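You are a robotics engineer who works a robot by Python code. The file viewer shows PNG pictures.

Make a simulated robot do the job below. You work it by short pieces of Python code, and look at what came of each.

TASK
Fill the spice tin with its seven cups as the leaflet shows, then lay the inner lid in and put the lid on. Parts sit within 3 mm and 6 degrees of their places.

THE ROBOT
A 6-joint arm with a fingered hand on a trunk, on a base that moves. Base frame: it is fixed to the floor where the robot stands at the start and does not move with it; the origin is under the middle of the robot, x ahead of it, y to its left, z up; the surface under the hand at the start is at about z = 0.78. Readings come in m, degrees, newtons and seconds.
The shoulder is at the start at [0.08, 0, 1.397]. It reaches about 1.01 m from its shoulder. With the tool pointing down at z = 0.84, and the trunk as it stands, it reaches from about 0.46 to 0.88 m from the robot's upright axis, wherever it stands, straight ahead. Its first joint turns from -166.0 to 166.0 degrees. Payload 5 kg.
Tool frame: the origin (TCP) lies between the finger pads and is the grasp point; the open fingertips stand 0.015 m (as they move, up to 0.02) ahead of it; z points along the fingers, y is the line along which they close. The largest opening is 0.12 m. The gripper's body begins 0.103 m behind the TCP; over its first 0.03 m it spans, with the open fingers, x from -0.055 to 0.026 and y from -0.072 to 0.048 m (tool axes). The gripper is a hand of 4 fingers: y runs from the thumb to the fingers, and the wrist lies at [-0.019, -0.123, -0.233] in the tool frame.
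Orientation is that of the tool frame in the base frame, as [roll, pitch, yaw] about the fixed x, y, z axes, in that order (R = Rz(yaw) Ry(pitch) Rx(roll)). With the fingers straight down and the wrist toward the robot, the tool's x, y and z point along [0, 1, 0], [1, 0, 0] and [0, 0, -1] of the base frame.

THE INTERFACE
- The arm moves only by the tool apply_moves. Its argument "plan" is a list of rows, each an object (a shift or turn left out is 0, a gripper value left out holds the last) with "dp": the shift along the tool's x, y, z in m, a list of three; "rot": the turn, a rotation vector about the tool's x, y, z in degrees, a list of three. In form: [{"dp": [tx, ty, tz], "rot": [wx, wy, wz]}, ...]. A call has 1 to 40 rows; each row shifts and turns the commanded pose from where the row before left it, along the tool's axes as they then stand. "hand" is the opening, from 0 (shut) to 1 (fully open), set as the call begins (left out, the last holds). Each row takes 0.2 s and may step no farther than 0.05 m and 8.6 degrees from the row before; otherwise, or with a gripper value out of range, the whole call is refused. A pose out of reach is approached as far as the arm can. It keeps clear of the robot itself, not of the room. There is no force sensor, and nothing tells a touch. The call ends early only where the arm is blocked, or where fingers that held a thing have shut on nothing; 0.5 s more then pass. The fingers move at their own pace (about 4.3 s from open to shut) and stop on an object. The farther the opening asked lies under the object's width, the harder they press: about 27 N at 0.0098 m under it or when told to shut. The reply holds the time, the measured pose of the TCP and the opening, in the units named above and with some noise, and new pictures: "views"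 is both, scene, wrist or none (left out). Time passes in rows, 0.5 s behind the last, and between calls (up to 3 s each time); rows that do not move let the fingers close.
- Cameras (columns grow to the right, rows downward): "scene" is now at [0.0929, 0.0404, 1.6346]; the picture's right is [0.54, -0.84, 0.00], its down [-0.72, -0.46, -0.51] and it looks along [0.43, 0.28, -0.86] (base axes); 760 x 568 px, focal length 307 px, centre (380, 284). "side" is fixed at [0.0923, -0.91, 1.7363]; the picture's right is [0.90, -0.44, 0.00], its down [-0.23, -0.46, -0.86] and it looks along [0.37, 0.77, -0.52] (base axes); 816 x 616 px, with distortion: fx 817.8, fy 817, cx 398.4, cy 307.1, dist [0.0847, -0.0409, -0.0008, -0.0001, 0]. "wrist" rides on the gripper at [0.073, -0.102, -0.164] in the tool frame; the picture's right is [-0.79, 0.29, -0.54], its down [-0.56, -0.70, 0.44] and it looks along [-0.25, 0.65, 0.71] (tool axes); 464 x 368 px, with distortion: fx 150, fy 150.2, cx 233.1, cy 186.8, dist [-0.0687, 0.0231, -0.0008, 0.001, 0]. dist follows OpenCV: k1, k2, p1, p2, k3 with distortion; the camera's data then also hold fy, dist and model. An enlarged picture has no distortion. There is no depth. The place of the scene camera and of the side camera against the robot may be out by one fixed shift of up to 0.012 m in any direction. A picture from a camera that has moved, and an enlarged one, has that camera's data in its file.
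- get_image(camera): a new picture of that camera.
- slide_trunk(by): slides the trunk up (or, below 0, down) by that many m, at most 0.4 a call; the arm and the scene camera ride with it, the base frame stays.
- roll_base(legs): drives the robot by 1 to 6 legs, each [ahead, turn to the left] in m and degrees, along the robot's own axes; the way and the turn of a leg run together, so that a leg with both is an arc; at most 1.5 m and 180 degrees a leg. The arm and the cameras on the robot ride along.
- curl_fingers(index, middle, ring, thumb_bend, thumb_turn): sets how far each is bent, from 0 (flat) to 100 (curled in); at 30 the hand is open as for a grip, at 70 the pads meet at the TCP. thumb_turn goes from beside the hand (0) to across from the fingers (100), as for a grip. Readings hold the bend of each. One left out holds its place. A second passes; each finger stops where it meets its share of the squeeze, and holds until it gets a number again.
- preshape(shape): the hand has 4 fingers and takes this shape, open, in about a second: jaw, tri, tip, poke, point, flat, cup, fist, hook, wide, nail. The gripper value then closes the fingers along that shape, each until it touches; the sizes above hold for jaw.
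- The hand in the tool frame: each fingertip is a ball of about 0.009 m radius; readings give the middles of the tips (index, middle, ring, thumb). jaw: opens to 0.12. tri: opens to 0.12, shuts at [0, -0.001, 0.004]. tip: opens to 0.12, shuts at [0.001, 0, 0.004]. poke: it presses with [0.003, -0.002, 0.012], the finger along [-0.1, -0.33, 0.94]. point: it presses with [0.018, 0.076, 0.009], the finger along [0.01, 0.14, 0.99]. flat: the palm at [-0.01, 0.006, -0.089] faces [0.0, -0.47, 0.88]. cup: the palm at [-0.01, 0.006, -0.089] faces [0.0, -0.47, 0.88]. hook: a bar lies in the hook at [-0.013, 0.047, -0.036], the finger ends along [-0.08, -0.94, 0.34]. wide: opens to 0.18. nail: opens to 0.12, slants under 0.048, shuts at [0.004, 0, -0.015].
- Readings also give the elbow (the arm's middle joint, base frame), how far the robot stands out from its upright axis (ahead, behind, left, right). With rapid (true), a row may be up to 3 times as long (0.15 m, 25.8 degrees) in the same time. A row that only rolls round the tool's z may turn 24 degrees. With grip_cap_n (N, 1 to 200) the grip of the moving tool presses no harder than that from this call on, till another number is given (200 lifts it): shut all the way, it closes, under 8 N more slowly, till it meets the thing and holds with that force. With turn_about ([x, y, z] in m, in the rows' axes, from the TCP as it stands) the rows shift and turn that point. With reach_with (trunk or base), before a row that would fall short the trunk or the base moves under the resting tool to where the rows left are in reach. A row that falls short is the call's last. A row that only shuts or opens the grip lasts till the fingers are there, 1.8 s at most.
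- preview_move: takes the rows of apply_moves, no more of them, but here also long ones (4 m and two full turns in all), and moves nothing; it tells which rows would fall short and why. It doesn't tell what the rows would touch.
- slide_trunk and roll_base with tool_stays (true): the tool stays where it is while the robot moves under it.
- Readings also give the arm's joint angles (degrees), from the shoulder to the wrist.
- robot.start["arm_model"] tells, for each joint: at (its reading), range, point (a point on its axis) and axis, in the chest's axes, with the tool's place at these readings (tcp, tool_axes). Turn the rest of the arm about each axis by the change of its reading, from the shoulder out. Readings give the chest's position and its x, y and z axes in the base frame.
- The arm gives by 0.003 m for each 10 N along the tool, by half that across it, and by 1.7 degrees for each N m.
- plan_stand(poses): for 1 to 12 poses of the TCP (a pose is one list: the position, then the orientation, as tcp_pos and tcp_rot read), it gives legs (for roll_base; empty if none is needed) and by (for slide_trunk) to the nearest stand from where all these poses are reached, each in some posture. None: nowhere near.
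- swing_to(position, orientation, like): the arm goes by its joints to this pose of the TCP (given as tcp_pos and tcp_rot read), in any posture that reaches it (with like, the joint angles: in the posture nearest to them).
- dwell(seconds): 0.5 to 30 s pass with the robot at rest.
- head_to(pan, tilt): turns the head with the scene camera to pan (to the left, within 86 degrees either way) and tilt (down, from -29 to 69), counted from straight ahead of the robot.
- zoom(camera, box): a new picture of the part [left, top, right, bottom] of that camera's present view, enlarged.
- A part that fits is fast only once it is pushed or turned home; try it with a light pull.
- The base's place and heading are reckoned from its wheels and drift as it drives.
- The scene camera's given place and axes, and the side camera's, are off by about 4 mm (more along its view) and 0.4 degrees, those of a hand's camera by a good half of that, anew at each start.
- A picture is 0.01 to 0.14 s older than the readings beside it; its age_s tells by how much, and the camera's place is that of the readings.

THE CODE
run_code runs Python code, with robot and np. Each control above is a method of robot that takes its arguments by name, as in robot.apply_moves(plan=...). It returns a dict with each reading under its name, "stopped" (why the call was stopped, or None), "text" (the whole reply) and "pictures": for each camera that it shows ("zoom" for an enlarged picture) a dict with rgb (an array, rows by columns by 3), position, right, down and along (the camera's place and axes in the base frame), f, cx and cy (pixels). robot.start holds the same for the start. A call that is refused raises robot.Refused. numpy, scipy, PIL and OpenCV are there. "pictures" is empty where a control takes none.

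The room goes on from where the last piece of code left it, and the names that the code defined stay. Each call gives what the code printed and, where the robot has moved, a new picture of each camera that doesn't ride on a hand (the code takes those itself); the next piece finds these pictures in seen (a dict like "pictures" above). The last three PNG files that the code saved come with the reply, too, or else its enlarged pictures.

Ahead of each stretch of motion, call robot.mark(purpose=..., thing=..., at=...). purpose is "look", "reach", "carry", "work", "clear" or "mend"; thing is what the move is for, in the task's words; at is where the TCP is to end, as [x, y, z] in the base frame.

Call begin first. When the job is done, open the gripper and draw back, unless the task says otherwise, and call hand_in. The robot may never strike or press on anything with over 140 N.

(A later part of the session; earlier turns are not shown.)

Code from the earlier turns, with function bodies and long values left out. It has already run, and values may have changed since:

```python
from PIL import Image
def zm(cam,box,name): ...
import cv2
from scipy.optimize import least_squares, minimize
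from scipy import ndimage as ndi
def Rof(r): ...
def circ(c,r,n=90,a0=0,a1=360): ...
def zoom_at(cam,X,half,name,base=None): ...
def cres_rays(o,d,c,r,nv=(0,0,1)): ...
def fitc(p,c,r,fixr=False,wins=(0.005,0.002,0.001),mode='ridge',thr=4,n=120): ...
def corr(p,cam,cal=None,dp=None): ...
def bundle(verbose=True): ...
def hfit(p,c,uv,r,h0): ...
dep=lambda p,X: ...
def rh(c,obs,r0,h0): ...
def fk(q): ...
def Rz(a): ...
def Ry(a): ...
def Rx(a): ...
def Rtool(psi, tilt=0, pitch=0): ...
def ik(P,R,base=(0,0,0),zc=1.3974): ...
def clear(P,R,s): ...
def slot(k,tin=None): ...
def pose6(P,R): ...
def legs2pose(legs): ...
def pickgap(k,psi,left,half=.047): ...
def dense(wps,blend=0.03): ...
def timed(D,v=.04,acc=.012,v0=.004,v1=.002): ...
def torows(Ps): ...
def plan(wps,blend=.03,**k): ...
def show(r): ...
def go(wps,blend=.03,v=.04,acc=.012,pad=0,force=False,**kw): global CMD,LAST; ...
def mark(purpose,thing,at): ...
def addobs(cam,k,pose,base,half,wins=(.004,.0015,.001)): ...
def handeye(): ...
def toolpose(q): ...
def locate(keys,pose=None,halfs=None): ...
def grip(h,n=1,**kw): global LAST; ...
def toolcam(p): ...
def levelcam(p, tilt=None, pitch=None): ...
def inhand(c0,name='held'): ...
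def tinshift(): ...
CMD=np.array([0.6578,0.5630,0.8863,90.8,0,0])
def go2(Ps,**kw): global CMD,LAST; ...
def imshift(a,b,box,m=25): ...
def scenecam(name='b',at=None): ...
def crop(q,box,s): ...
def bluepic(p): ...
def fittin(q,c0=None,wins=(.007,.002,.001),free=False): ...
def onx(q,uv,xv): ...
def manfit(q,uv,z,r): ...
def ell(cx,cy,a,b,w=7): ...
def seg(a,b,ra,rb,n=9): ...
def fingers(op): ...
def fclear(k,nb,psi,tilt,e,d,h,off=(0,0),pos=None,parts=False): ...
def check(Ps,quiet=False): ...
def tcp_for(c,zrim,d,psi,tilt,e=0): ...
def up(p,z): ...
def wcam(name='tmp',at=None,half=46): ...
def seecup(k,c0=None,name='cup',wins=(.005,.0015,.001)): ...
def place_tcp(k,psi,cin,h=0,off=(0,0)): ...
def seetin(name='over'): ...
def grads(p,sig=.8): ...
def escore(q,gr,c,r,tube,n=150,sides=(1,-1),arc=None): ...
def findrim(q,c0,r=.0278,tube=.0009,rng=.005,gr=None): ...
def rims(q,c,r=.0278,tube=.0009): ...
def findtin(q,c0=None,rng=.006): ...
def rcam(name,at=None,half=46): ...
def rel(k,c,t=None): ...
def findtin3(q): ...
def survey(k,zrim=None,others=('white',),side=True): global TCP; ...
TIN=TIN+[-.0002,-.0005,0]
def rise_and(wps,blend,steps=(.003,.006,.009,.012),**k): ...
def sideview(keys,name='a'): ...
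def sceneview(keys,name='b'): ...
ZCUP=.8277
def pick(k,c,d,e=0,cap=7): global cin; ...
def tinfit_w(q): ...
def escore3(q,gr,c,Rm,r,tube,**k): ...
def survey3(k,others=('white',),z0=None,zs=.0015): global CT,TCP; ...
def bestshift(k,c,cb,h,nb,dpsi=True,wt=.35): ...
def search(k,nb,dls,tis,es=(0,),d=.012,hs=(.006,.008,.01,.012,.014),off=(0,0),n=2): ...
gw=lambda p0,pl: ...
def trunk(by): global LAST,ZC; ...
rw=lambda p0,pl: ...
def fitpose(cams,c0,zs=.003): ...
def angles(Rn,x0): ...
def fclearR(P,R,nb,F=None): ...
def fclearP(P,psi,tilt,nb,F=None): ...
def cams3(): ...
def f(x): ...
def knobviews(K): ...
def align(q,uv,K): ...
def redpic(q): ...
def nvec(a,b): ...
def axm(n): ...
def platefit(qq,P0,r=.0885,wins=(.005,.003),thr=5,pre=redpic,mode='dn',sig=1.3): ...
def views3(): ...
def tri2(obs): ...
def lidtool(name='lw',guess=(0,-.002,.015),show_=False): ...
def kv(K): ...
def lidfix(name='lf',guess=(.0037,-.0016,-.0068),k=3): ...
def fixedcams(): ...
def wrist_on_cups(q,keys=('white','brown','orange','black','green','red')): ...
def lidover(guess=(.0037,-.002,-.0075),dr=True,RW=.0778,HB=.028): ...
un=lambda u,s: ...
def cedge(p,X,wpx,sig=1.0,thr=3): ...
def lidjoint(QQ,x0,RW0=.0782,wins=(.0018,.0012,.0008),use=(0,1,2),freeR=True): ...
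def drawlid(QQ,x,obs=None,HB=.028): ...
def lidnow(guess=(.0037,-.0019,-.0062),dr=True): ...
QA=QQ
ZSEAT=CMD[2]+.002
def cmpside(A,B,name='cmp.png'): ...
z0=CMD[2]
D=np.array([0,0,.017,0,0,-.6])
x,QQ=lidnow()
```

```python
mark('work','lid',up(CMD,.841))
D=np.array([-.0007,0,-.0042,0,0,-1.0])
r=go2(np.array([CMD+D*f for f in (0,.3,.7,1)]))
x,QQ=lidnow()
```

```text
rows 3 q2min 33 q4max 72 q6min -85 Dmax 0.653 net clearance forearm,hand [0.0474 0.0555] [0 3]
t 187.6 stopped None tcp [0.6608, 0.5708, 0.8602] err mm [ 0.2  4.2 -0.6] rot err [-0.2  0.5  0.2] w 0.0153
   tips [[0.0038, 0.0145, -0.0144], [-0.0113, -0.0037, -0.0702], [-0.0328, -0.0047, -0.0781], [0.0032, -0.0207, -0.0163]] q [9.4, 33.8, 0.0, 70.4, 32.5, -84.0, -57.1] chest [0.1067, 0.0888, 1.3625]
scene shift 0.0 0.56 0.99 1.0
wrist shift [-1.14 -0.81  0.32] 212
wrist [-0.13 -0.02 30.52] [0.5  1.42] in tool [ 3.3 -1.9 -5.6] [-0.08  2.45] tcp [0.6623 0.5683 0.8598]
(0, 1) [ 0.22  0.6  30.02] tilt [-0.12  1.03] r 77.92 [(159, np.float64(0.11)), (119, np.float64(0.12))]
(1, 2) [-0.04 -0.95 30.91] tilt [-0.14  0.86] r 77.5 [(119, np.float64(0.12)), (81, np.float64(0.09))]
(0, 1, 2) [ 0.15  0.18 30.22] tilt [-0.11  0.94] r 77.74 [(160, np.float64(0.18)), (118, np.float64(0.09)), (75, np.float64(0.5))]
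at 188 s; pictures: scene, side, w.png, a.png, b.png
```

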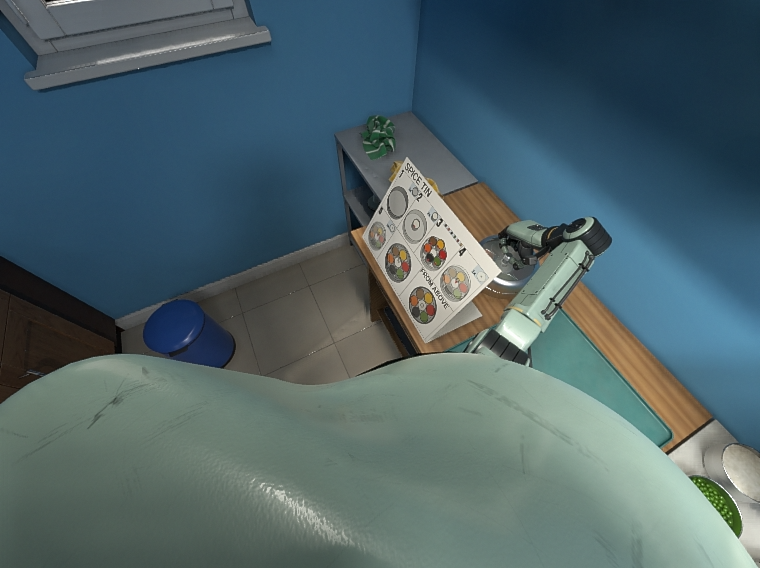

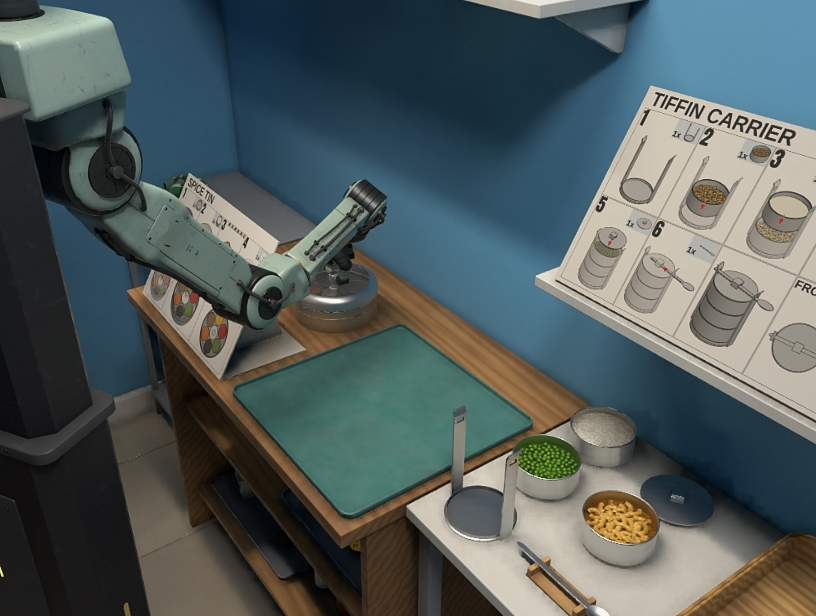

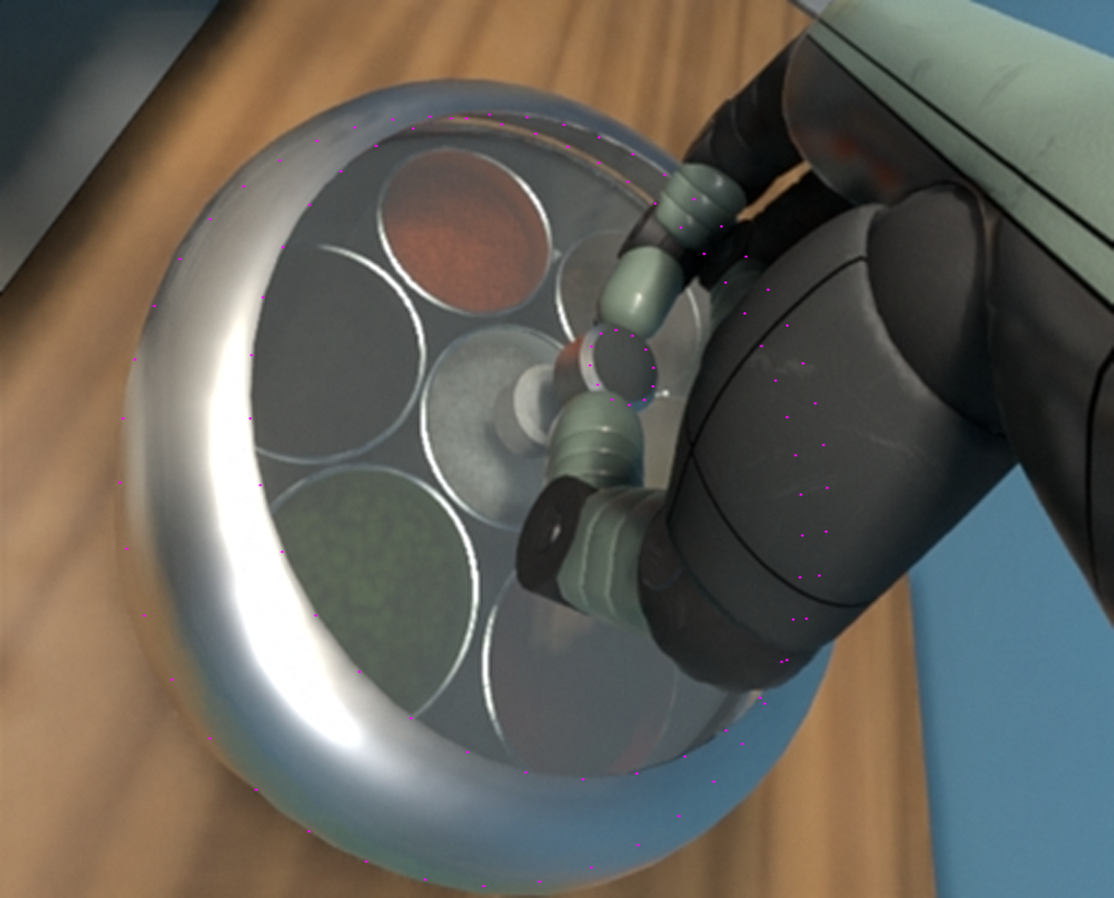

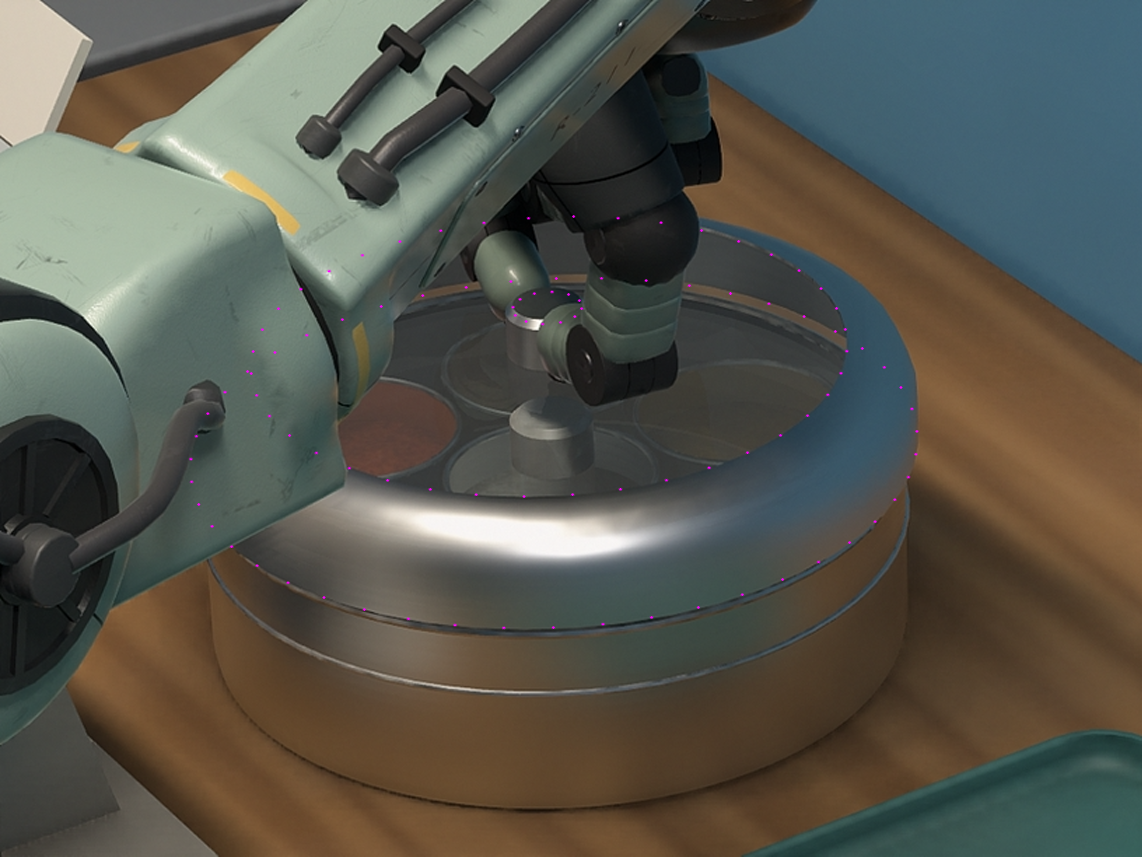

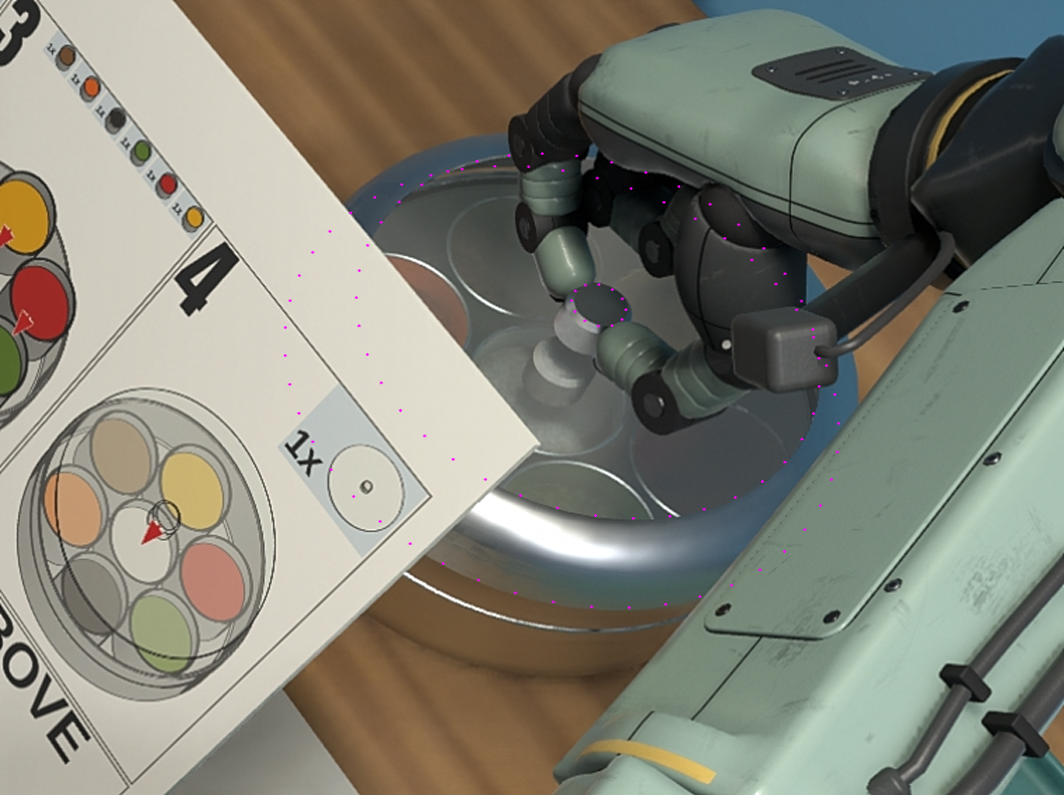

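```python
ZSEAT=CMD[2]-.0155
D=np.array([0,-.0005,-.0185,0,0,0])
r=go2(np.array([CMD+D*f for f in (0,.08,.22,.42,.63,.83,1)]))
x,QB=lidnow(guess=(.0035,-.0019,-.0075),dr=False); cmpside(QA[1],QB[1],'c0.png')
assert x[2]-TIN[2]<.0158 and np.degrees(np.hypot(*x[3:5]))<1
D=np.array([0,0,-.0135,0,0,0])
r=go2(np.array([CMD+D*f for f in (0,.25,.5,.72,.9,1)]))
x,QQ=lidnow(guess=(.0035,-.0019,-.0093),dr=False); cmpside(QA[1],QQ[1])
```

```text
rows 6 q2min 33 q4max 71 q6min -84 Dmax 0.660 net clearance forearm,hand [0.0494 0.0555] [3 0]
t 189.2 stopped None tcp [0.6615, 0.5706, 0.8443] err mm [0.9 4.5 2. ] rot err [-0.1  0.4  0.1] w 0.0158
   tips [[0.0054, 0.0153, -0.0146], [-0.0113, -0.0037, -0.0702], [-0.0328, -0.0047, -0.0781], [0.0034, -0.0199, -0.018]] q [9.4, 33.5, 0.0, 68.1, 32.8, -81.7, -58.5] chest [0.1062, 0.0884, 1.3626]
scene shift 0.22 0.22 0.99 1.0
wrist shift [-1.45 -0.17  0.83] 202
wrist [ 0.08 -0.03 16.1 ] [-0.39  0.16] in tool [ 3.1 -1.7 -7.5] [0.79 1.26] tcp [0.6622 0.5682 0.8435]
(0, 1) [ 0.1   0.2  14.91] tilt [0.26 0.18] r 77.65 [(160, np.float64(0.12)), (122, np.float64(0.21))]
(1, 2) [-0.65 -0.34 15.03] tilt [0.24 0.59] r 78.11 [(119, np.float64(0.19)), (82, np.float64(0.17))]
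(0, 1, 2) [ 0.09  0.19 14.65] tilt [0.15 0.37] r 77.78 [(160, np.float64(0.26)), (120, np.float64(0.2)), (77, np.float64(0.45))]
   knob (np.float64(0.44), np.float64(1.22), 0.99)
   lid right edge (np.float64(0.89), np.float64(1.22), 0.98)
   lid window near edge (np.float64(-0.44), np.float64(0.56), 0.97)
   tin foot (np.float64(-0.56), np.float64(0.33), 0.99)
   tin foot right (np.float64(-0.33), np.float64(0.33), 0.98)
   orange cup (np.float64(-0.44), np.float64(0.33), 0.87)
  rows 5 q2min 33 q4max 69 q6min -82 Dmax 0.666 net clearance forearm,hand [0.0496 0.0602] [0 0]
t 190.4 stopped None tcp [0.6624, 0.5701, 0.8422] err mm [ 1.8  4.  13.4] rot err [-0.   0.1  0.1] w 0.0186
   tips [[0.0053, 0.0167, -0.0161], [-0.0113, -0.0037, -0.0702], [-0.0328, -0.0047, -0.0781], [0.0032, -0.02, -0.0184]] q [9.4, 33.8, 0.0, 66.9, 32.8, -80.9, -59.1] chest [0.1027, 0.0865, 1.362]
scene shift 2.0 4.33 0.99 1.0
wrist shift [-0.33 -0.84 -0.04] 202
wrist [ 0.   -0.16 15.7 ] [0.21 0.64] in tool [ 3.6 -1.8 -9.1] [-0.04  1.93] tcp [0.6627 0.5682 0.8415]
(0, 1) [ 0.14  0.2  14.82] tilt [0.23 0.28] r 77.69 [(164, np.float64(0.12)), (120, np.float64(0.22))]
(1, 2) [-0.54 -0.6  14.73] tilt [-0.23  0.72] r 77.87 [(110, np.float64(0.09)), (77, np.float64(0.15))]
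(0, 1, 2) [ 0.1   0.06 14.86] tilt [0.15 0.26] r 77.67 [(163, np.float64(0.19)), (119, np.float64(0.17)), (62, np.float64(0.69))]
   knob (np.float64(1.44), np.float64(1.44), 0.97)
   lid right edge (np.float64(0.89), np.float64(0.78), 0.98)
   lid window near edge (np.float64(-0.33), np.float64(0.44), 0.97)
   tin foot (np.float64(-0.44), np.float64(0.33), 0.98)
   tin foot right (np.float64(-0.33), np.float64(0.33), 0.98)
   orange cup (np.float64(-0.11), np.float64(0.22), 0.88)
at 190 s; pictures: scene, side, b.png, w.png, cmp.png
```

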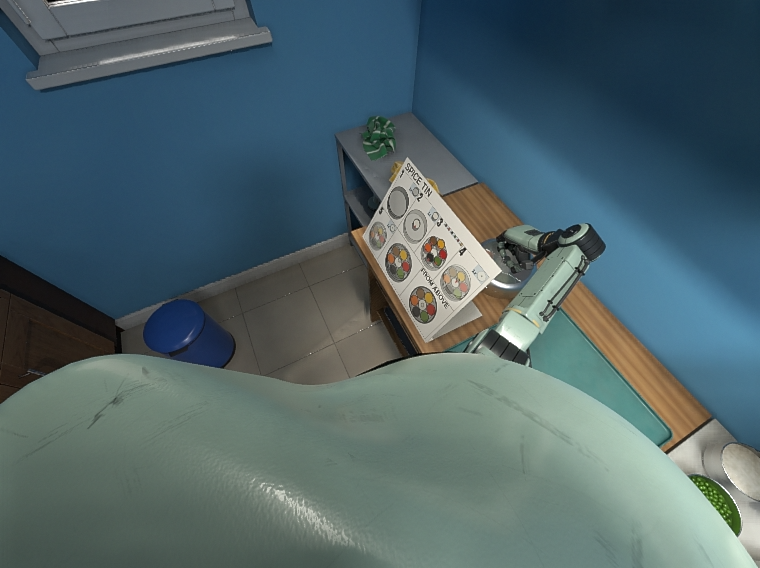

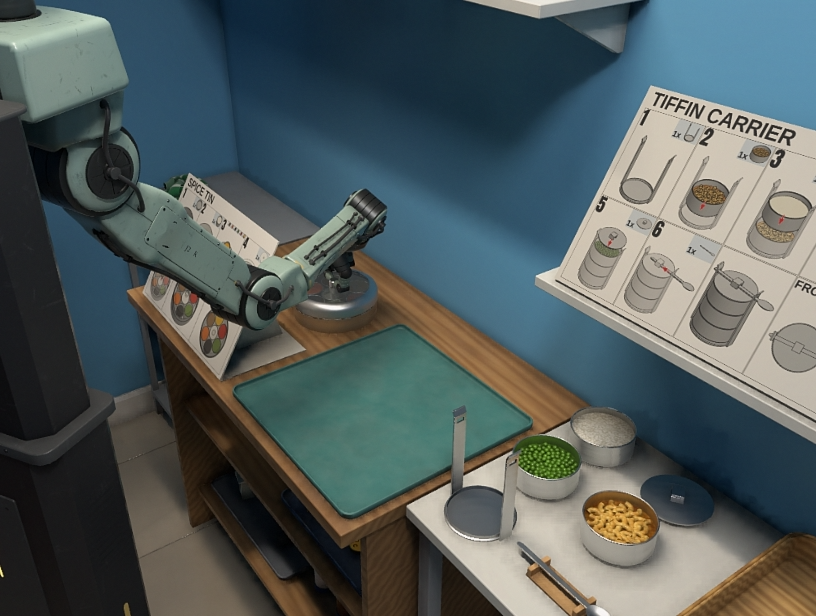

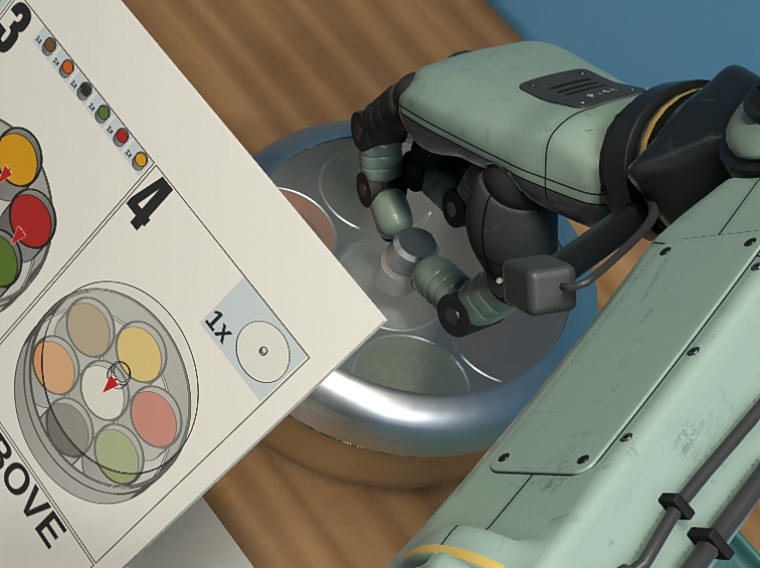

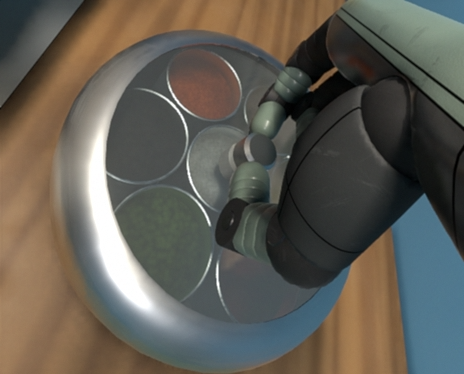

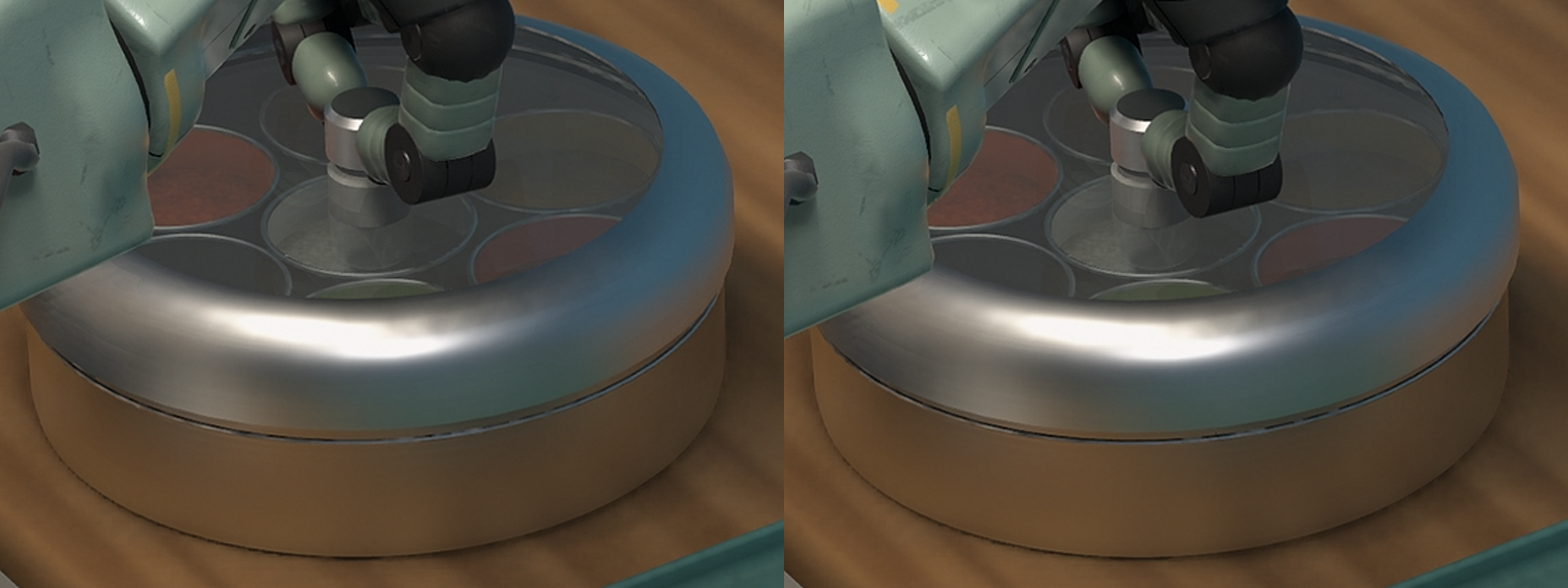

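```python
z0=CMD[2]; print(z0,ZSEAT); QP=QQ
mark('work','lid',up(CMD,ZSEAT+.0008))
try:
    r=go2(np.array([up(CMD,z) for z in (z0,z0+.004,z0+.009,z0+.013,ZSEAT-.0013,ZSEAT,ZSEAT+.0008)]))
except RuntimeError as e: print(e)
x,QQ=lidnow(guess=(.0035,-.0019,-.006),dr=False)
cmpside(QP[1],QQ[1])
```

```text
0.8288000000000001 0.8453
  rows 6 q2min 33 q4max 70 q6min -82 Dmax 0.666 net clearance forearm,hand [0.0496 0.0589] [6 6]
t 192.0 stopped None tcp [0.661, 0.5702, 0.8459] err mm [ 0.4  4.1 -0.2] rot err [-0.3  0.4  0.1] w 0.0153
   tips [[0.0046, 0.0159, -0.0138], [-0.0113, -0.0037, -0.0702], [-0.0328, -0.0047, -0.0781], [0.0036, -0.0197, -0.016]] q [9.4, 33.6, 0.0, 68.2, 32.7, -82.1, -58.4] chest [0.1066, 0.0885, 1.362]
scene shift 0.33 0.56 0.99 1.0
wrist shift [-1.04  0.11  0.94] 191
wrist [-0.03  0.21 16.86] [0.39 1.27] in tool [ 3.6 -1.8 -6.7] [-0.03  2.38] tcp [0.6627 0.5684 0.845 ]
(0, 1) [ 0.07  0.57 16.06] tilt [0.36 1.02] r 77.68 [(168, np.float64(0.11)), (119, np.float64(0.19))]
(1, 2) [-0.58 -0.26 16.56] tilt [0.44 1.23] r 77.98 [(120, np.float64(0.19)), (82, np.float64(0.18))]
(0, 1, 2) [ 0.04  0.5  15.97] tilt [0.28 1.06] r 77.72 [(167, np.float64(0.18)), (118, np.float64(0.19)), (80, np.float64(0.41))]
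   knob (np.float64(-1.0), np.float64(-3.89), 0.96)
   lid right edge (np.float64(-0.22), np.float64(-2.44), 0.98)
   lid window near edge (np.float64(0.0), np.float64(-0.33), 0.78)
   tin foot (np.float64(0.0), np.float64(0.0), 0.99)
   tin foot right (np.float64(0.22), np.float64(-0.22), 0.98)
   orange cup (np.float64(0.11), np.float64(0.0), 0.95)
at 192 s; pictures: scene, side, b.png, w.png, cmp.png
```

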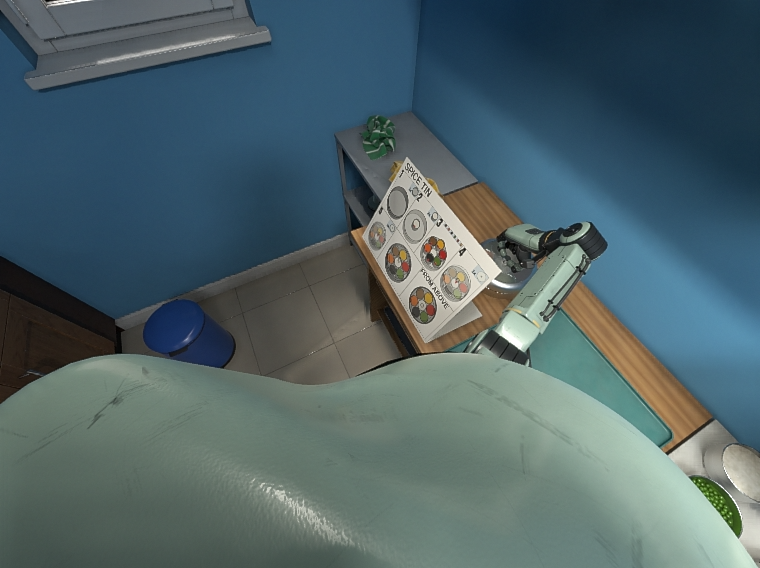

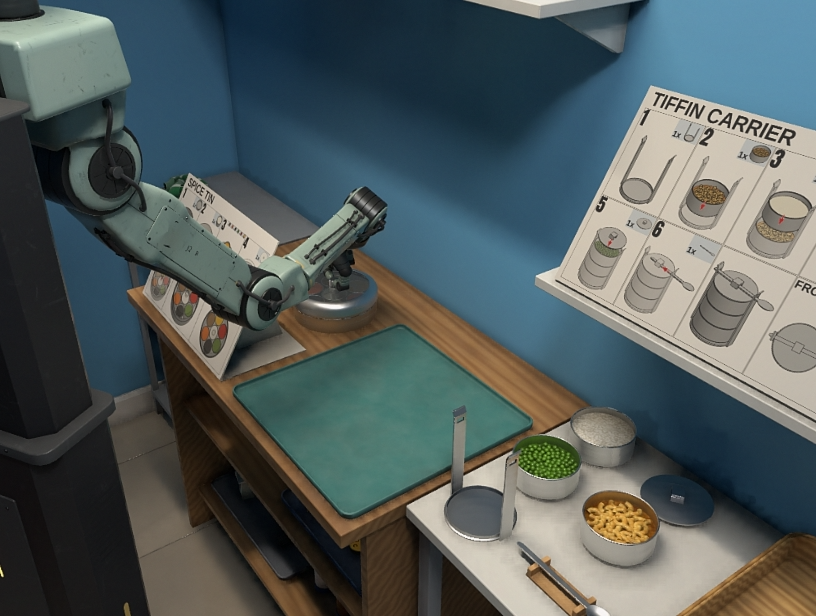

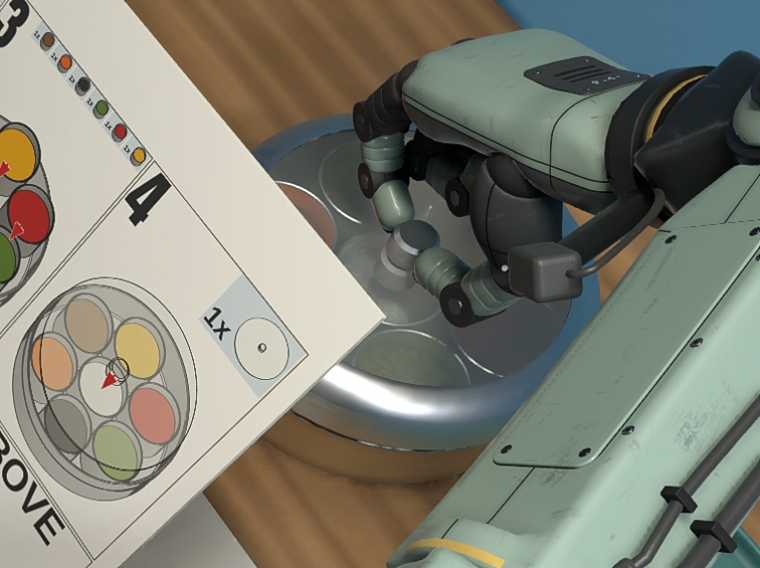

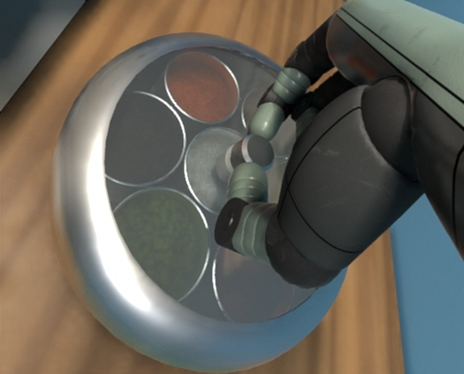

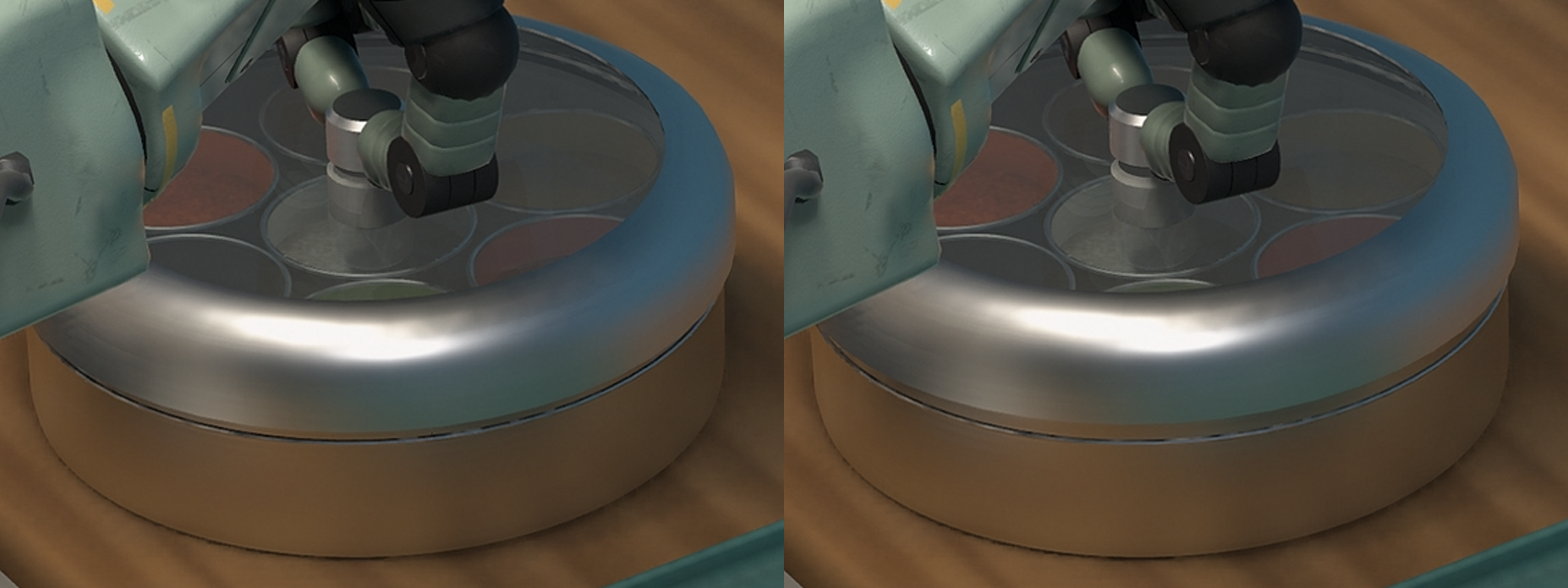

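```python
L=zm('scene',[335,215,462,310],'lf')
c=crop(L,(290,160,470,420),4.5); Image.fromarray(np.clip(c['rgb']*1.25,0,255).astype(np.uint8)).save('lf2.png')
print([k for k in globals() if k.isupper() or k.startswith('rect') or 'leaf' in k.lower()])
```

```text
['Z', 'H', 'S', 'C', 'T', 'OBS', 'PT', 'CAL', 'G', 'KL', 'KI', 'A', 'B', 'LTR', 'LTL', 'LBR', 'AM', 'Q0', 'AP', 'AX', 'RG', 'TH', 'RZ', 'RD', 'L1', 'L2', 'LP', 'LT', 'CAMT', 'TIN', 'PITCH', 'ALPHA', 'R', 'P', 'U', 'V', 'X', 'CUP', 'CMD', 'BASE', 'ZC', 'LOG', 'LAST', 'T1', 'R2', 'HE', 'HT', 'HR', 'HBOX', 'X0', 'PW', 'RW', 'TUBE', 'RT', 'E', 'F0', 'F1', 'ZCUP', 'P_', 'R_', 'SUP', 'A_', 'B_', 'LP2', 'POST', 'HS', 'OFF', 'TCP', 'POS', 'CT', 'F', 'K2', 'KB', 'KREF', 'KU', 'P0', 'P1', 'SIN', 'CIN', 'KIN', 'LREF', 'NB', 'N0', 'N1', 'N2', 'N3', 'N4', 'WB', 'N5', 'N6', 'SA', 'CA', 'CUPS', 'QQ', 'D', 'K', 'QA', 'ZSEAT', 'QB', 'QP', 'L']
at 192 s; pictures: lf.png, lf2.png
```

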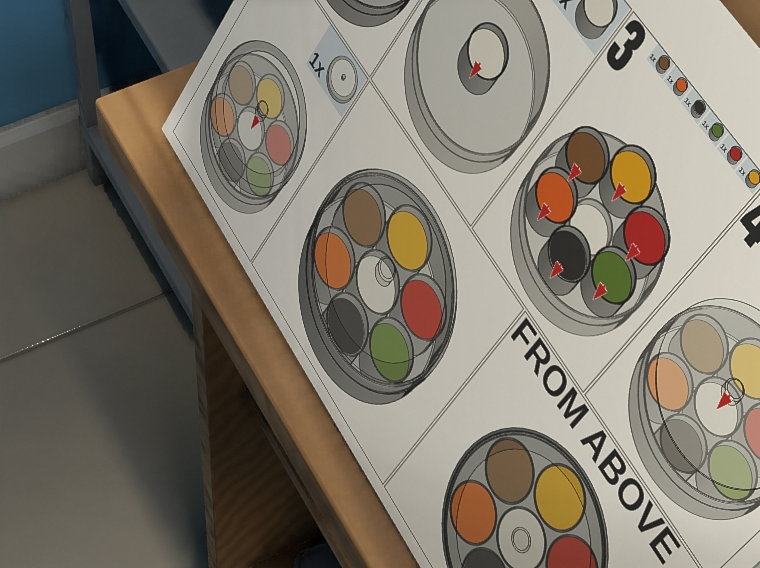

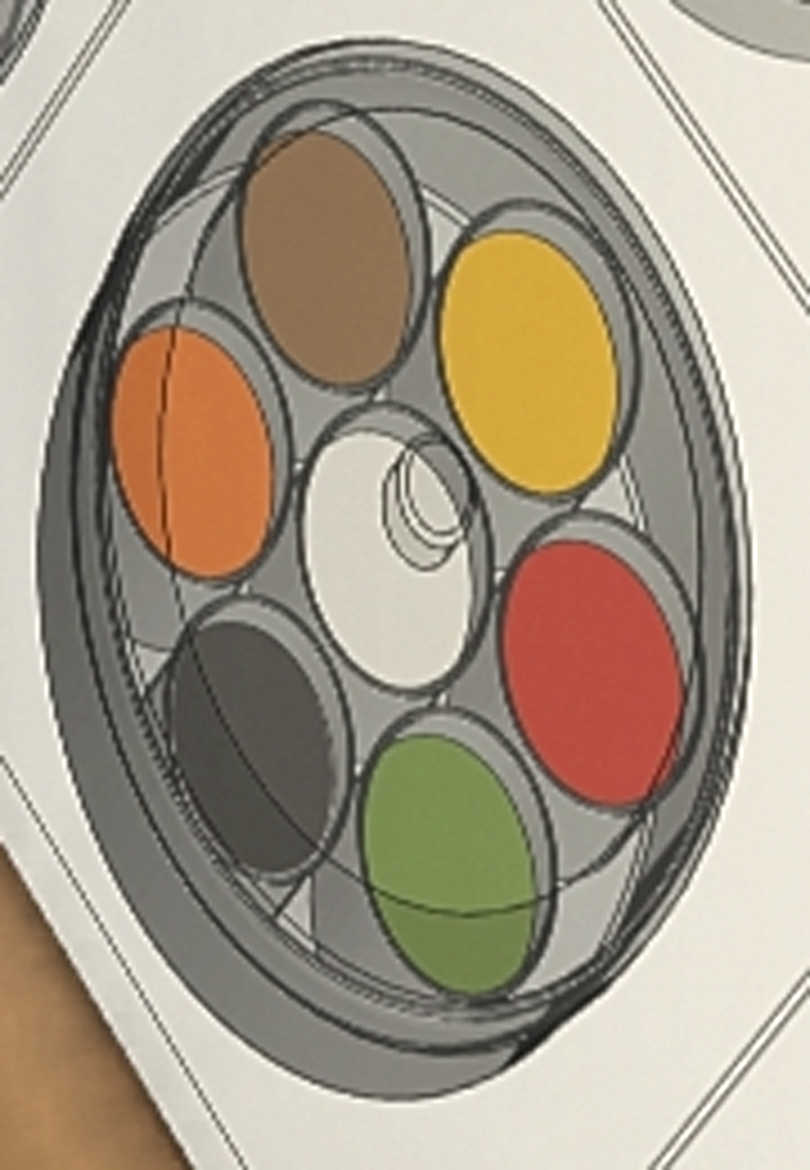

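```python
im=c['rgb'].astype(float); g=im.max(2); dark=ndi.gaussian_filter(ndi.grey_closing(g,size=(15,15))-g,2.5)
cen={'white':(396,547),'brown':(333,247),'yellow':(536,348),'red':(600,658),'green':(457,852),'black':(258,740),'orange':(201,440)}
Pk={k:(slot(k)[:2]-TIN[:2])*1000 for k in cen}
Hh,_=cv2.findHomography(np.array([Pk[k] for k in cen]),np.array([cen[k] for k in cen],float))
def pj(v,X):
    M=np.array([[v[0],v[1],v[8],v[2]],[v[3],v[4],v[9],v[5]],[v[6]*1e-3,v[7]*1e-3,0,1]])
    d=np.linalg.solve(M[:2,:2]-np.outer(M[:2,3],M[2,:2]),[v[8],v[9]]); Y=X[:,:2]+X[:,2:]*d   # height is a shift within the paper
    u=np.c_[Y,np.zeros(len(Y)),np.ones(len(Y))]@M.T; return u[:,:2]/u[:,2:],d
sc=lambda v,X:ndi.map_coordinates(dark,pj(v,X)[0].T[::-1],order=1).mean()
v=np.r_[Hh.ravel()[:6],Hh.ravel()[6:8]*1e3,1.24,-1.69]
XC=np.vstack([circ(np.r_[Pk[k],0],27.6,60) for k in cen])
s=minimize(lambda w:-sc(np.r_[w,v[8:]],XC),v[:8],method='Nelder-Mead',options=dict(maxiter=4000,initial_simplex=v[:8]+np.r_[[np.zeros(8)],np.diag([.03,.03,2,.03,.03,2,.03,.03])])); v[:8]=s.x
d=pj(v,XC)[1]; dn=d/np.linalg.norm(d)
def near(r,z):
    C=circ([0,0,z],r,240); return C[(C[:,:2]@dn)<-.6*r]
res={}
for nm,f,rg in (('tin bottom',lambda z:near(92.5,z),(-62,-35)),('lid edge',lambda z:near(95.5,z),(-16,0)),('window',lambda z:circ([0,0,z],77.7,200),(14,32)),('inner knob',lambda z:near(11,z),(10,22)),('lid knob',lambda z:circ([0,0,z],11,60),(31,42))):
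    zs=np.arange(*rg,.1); res[nm]=zs[np.argmax([sc(v,f(z)) for z in zs])]
k=-(ZCUP-.783)*1000/res['tin bottom']; print('scale',k,'shift/mm',np.linalg.norm(d)/k); print({n:round(z*k,1) for n,z in res.items()})
print('measured: window',14.7+(TIN[2]-ZCUP)*1000,'lid edge',14.7-28+(TIN[2]-ZCUP)*1000,'inner knob',(.8455-ZCUP)*1000)
o_=np.clip(im*1.25,0,255).astype(np.uint8).copy()
for X in (XC[::3],near(92.5,res['tin bottom'])[::3],near(95.5,res['lid edge'])[::3],circ([0,0,res['window']],77.7,60),circ([0,0,res['lid knob']],11,14)):
    for u in pj(v,X)[0]: cv2.circle(o_,(int(round(u[0])),int(round(u[1]))),2,(255,0,255),-1)
Image.fromarray(o_).save('lf3.png')
```

```text
scale 1.051764705882359 shift/mm 0.4972702277464824
{'tin bottom': np.float64(-44.7), 'lid edge': np.float64(-4.3), 'window': np.float64(22.7), 'inner knob': np.float64(23.0), 'lid knob': np.float64(34.8)}
measured: window 21.89363988969435 lid edge -6.106360110305653 inner knob 17.80000000000004
at 192 s; pictures: lf3.png
```

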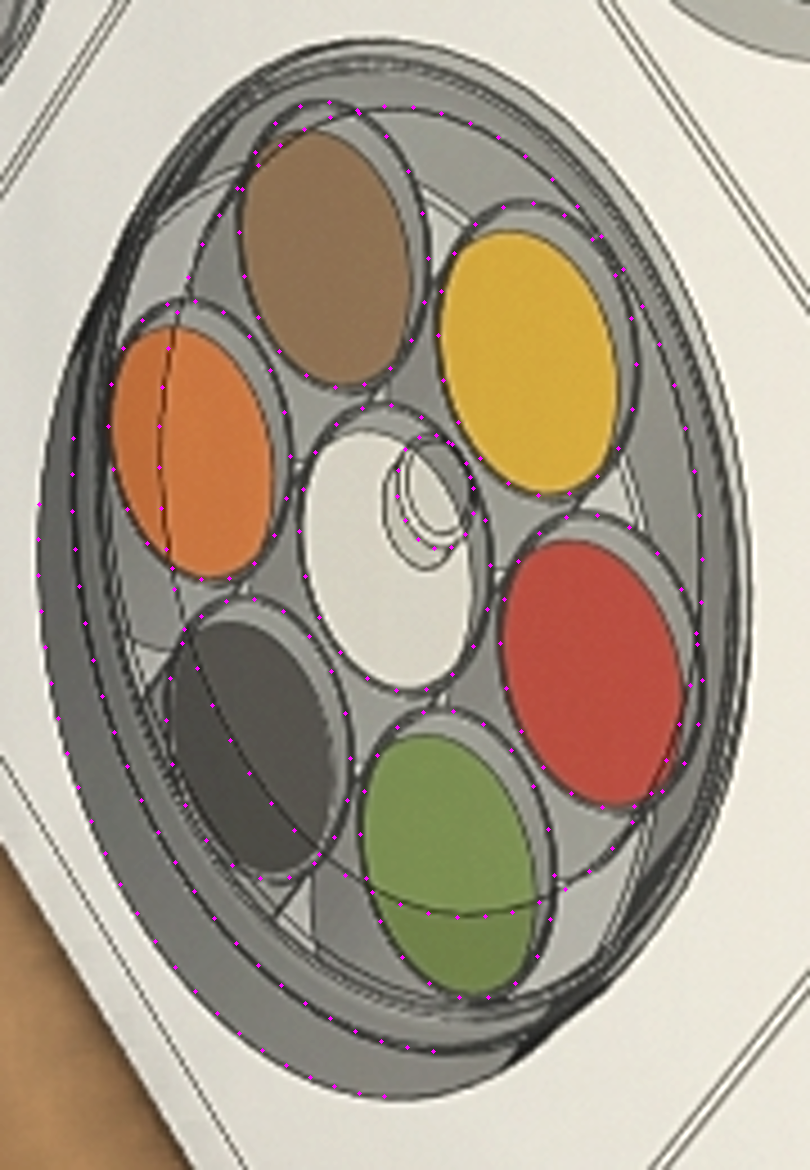

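```python
mark('work','lid',up(CMD,ZSEAT-.001))
r=go2(np.array([CMD]+[up(CMD,ZSEAT-z) for z in (.0015,.005,.0085,.0105,.0105,.008,.004,.0012)]))
mark('clear','lid',[.66,.37,.96])
r=grip(.030/.12)
x,QQ=lidnow(guess=(.0035,-.0019,-.007),dr=False)
cmpside(QP[1],QQ[1])
```

```text
rows 8 q2min 33 q4max 70 q6min -82 Dmax 0.664 net clearance forearm,hand [0.0496 0.0589] [0 0]
t 193.9 stopped None tcp [0.6624, 0.5701, 0.846] err mm [1.8 4.  1.9] rot err [-0.2  0.4  0.2] w 0.0154
   tips [[0.0046, 0.0159, -0.0138], [-0.0113, -0.0037, -0.0702], [-0.0328, -0.0047, -0.0781], [0.0036, -0.0197, -0.016]] q [9.4, 33.6, 0.0, 68.1, 32.7, -81.9, -58.5] chest [0.1066, 0.0883, 1.3618]
t 195.4 stopped None tcp [0.6625, 0.5701, 0.8461] err mm [1.9 4.  2. ] rot err [-0.4  0.4  0.2] w 0.0314
   tips [[0.0039, 0.0249, -0.0153], [-0.0101, -0.0042, -0.0574], [-0.0335, -0.0078, -0.0663], [0.0026, -0.0261, -0.0161]] q [9.4, 33.6, 0.0, 68.0, 32.7, -81.8, -58.5] chest [0.1063, 0.0882, 1.362]
   bend [71.0, 93.0, 96.0, 48.0, 100.0]
scene shift 0.22 0.22 0.99 1.0
wrist shift [-1.05 -1.42  0.17] 193
wrist [ 0.16 -0.13 15.91] [0.16 0.61] in tool [ 3.8 -1.6 -6.8] [0.3  1.56] tcp [0.6631 0.5679 0.844 ]
(0, 1) [ 0.28  0.3  14.72] tilt [0.24 0.36] r 77.75 [(160, np.float64(0.14)), (121, np.float64(0.21))]
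(1, 2) [-0.51 -0.37 15.15] tilt [0.29 0.59] r 78.16 [(121, np.float64(0.19)), (90, np.float64(0.21))]
(0, 1, 2) [ 0.25  0.14 14.73] tilt [0.2  0.37] r 77.77 [(163, np.float64(0.27)), (121, np.float64(0.21)), (77, np.float64(0.46))]
   knob (np.float64(0.11), np.float64(-0.22), 0.87)
   lid right edge (np.float64(0.11), np.float64(-0.22), 0.99)
   lid window near edge (np.float64(0.22), np.float64(0.11), 0.99)
   tin foot (np.float64(0.0), np.float64(0.0), 0.99)
   tin foot right (np.float64(-0.22), np.float64(0.11), 0.99)
   orange cup (np.float64(0.11), np.float64(0.0), 0.93)
at 195 s; pictures: scene, side, b.png, w.png, cmp.png
```

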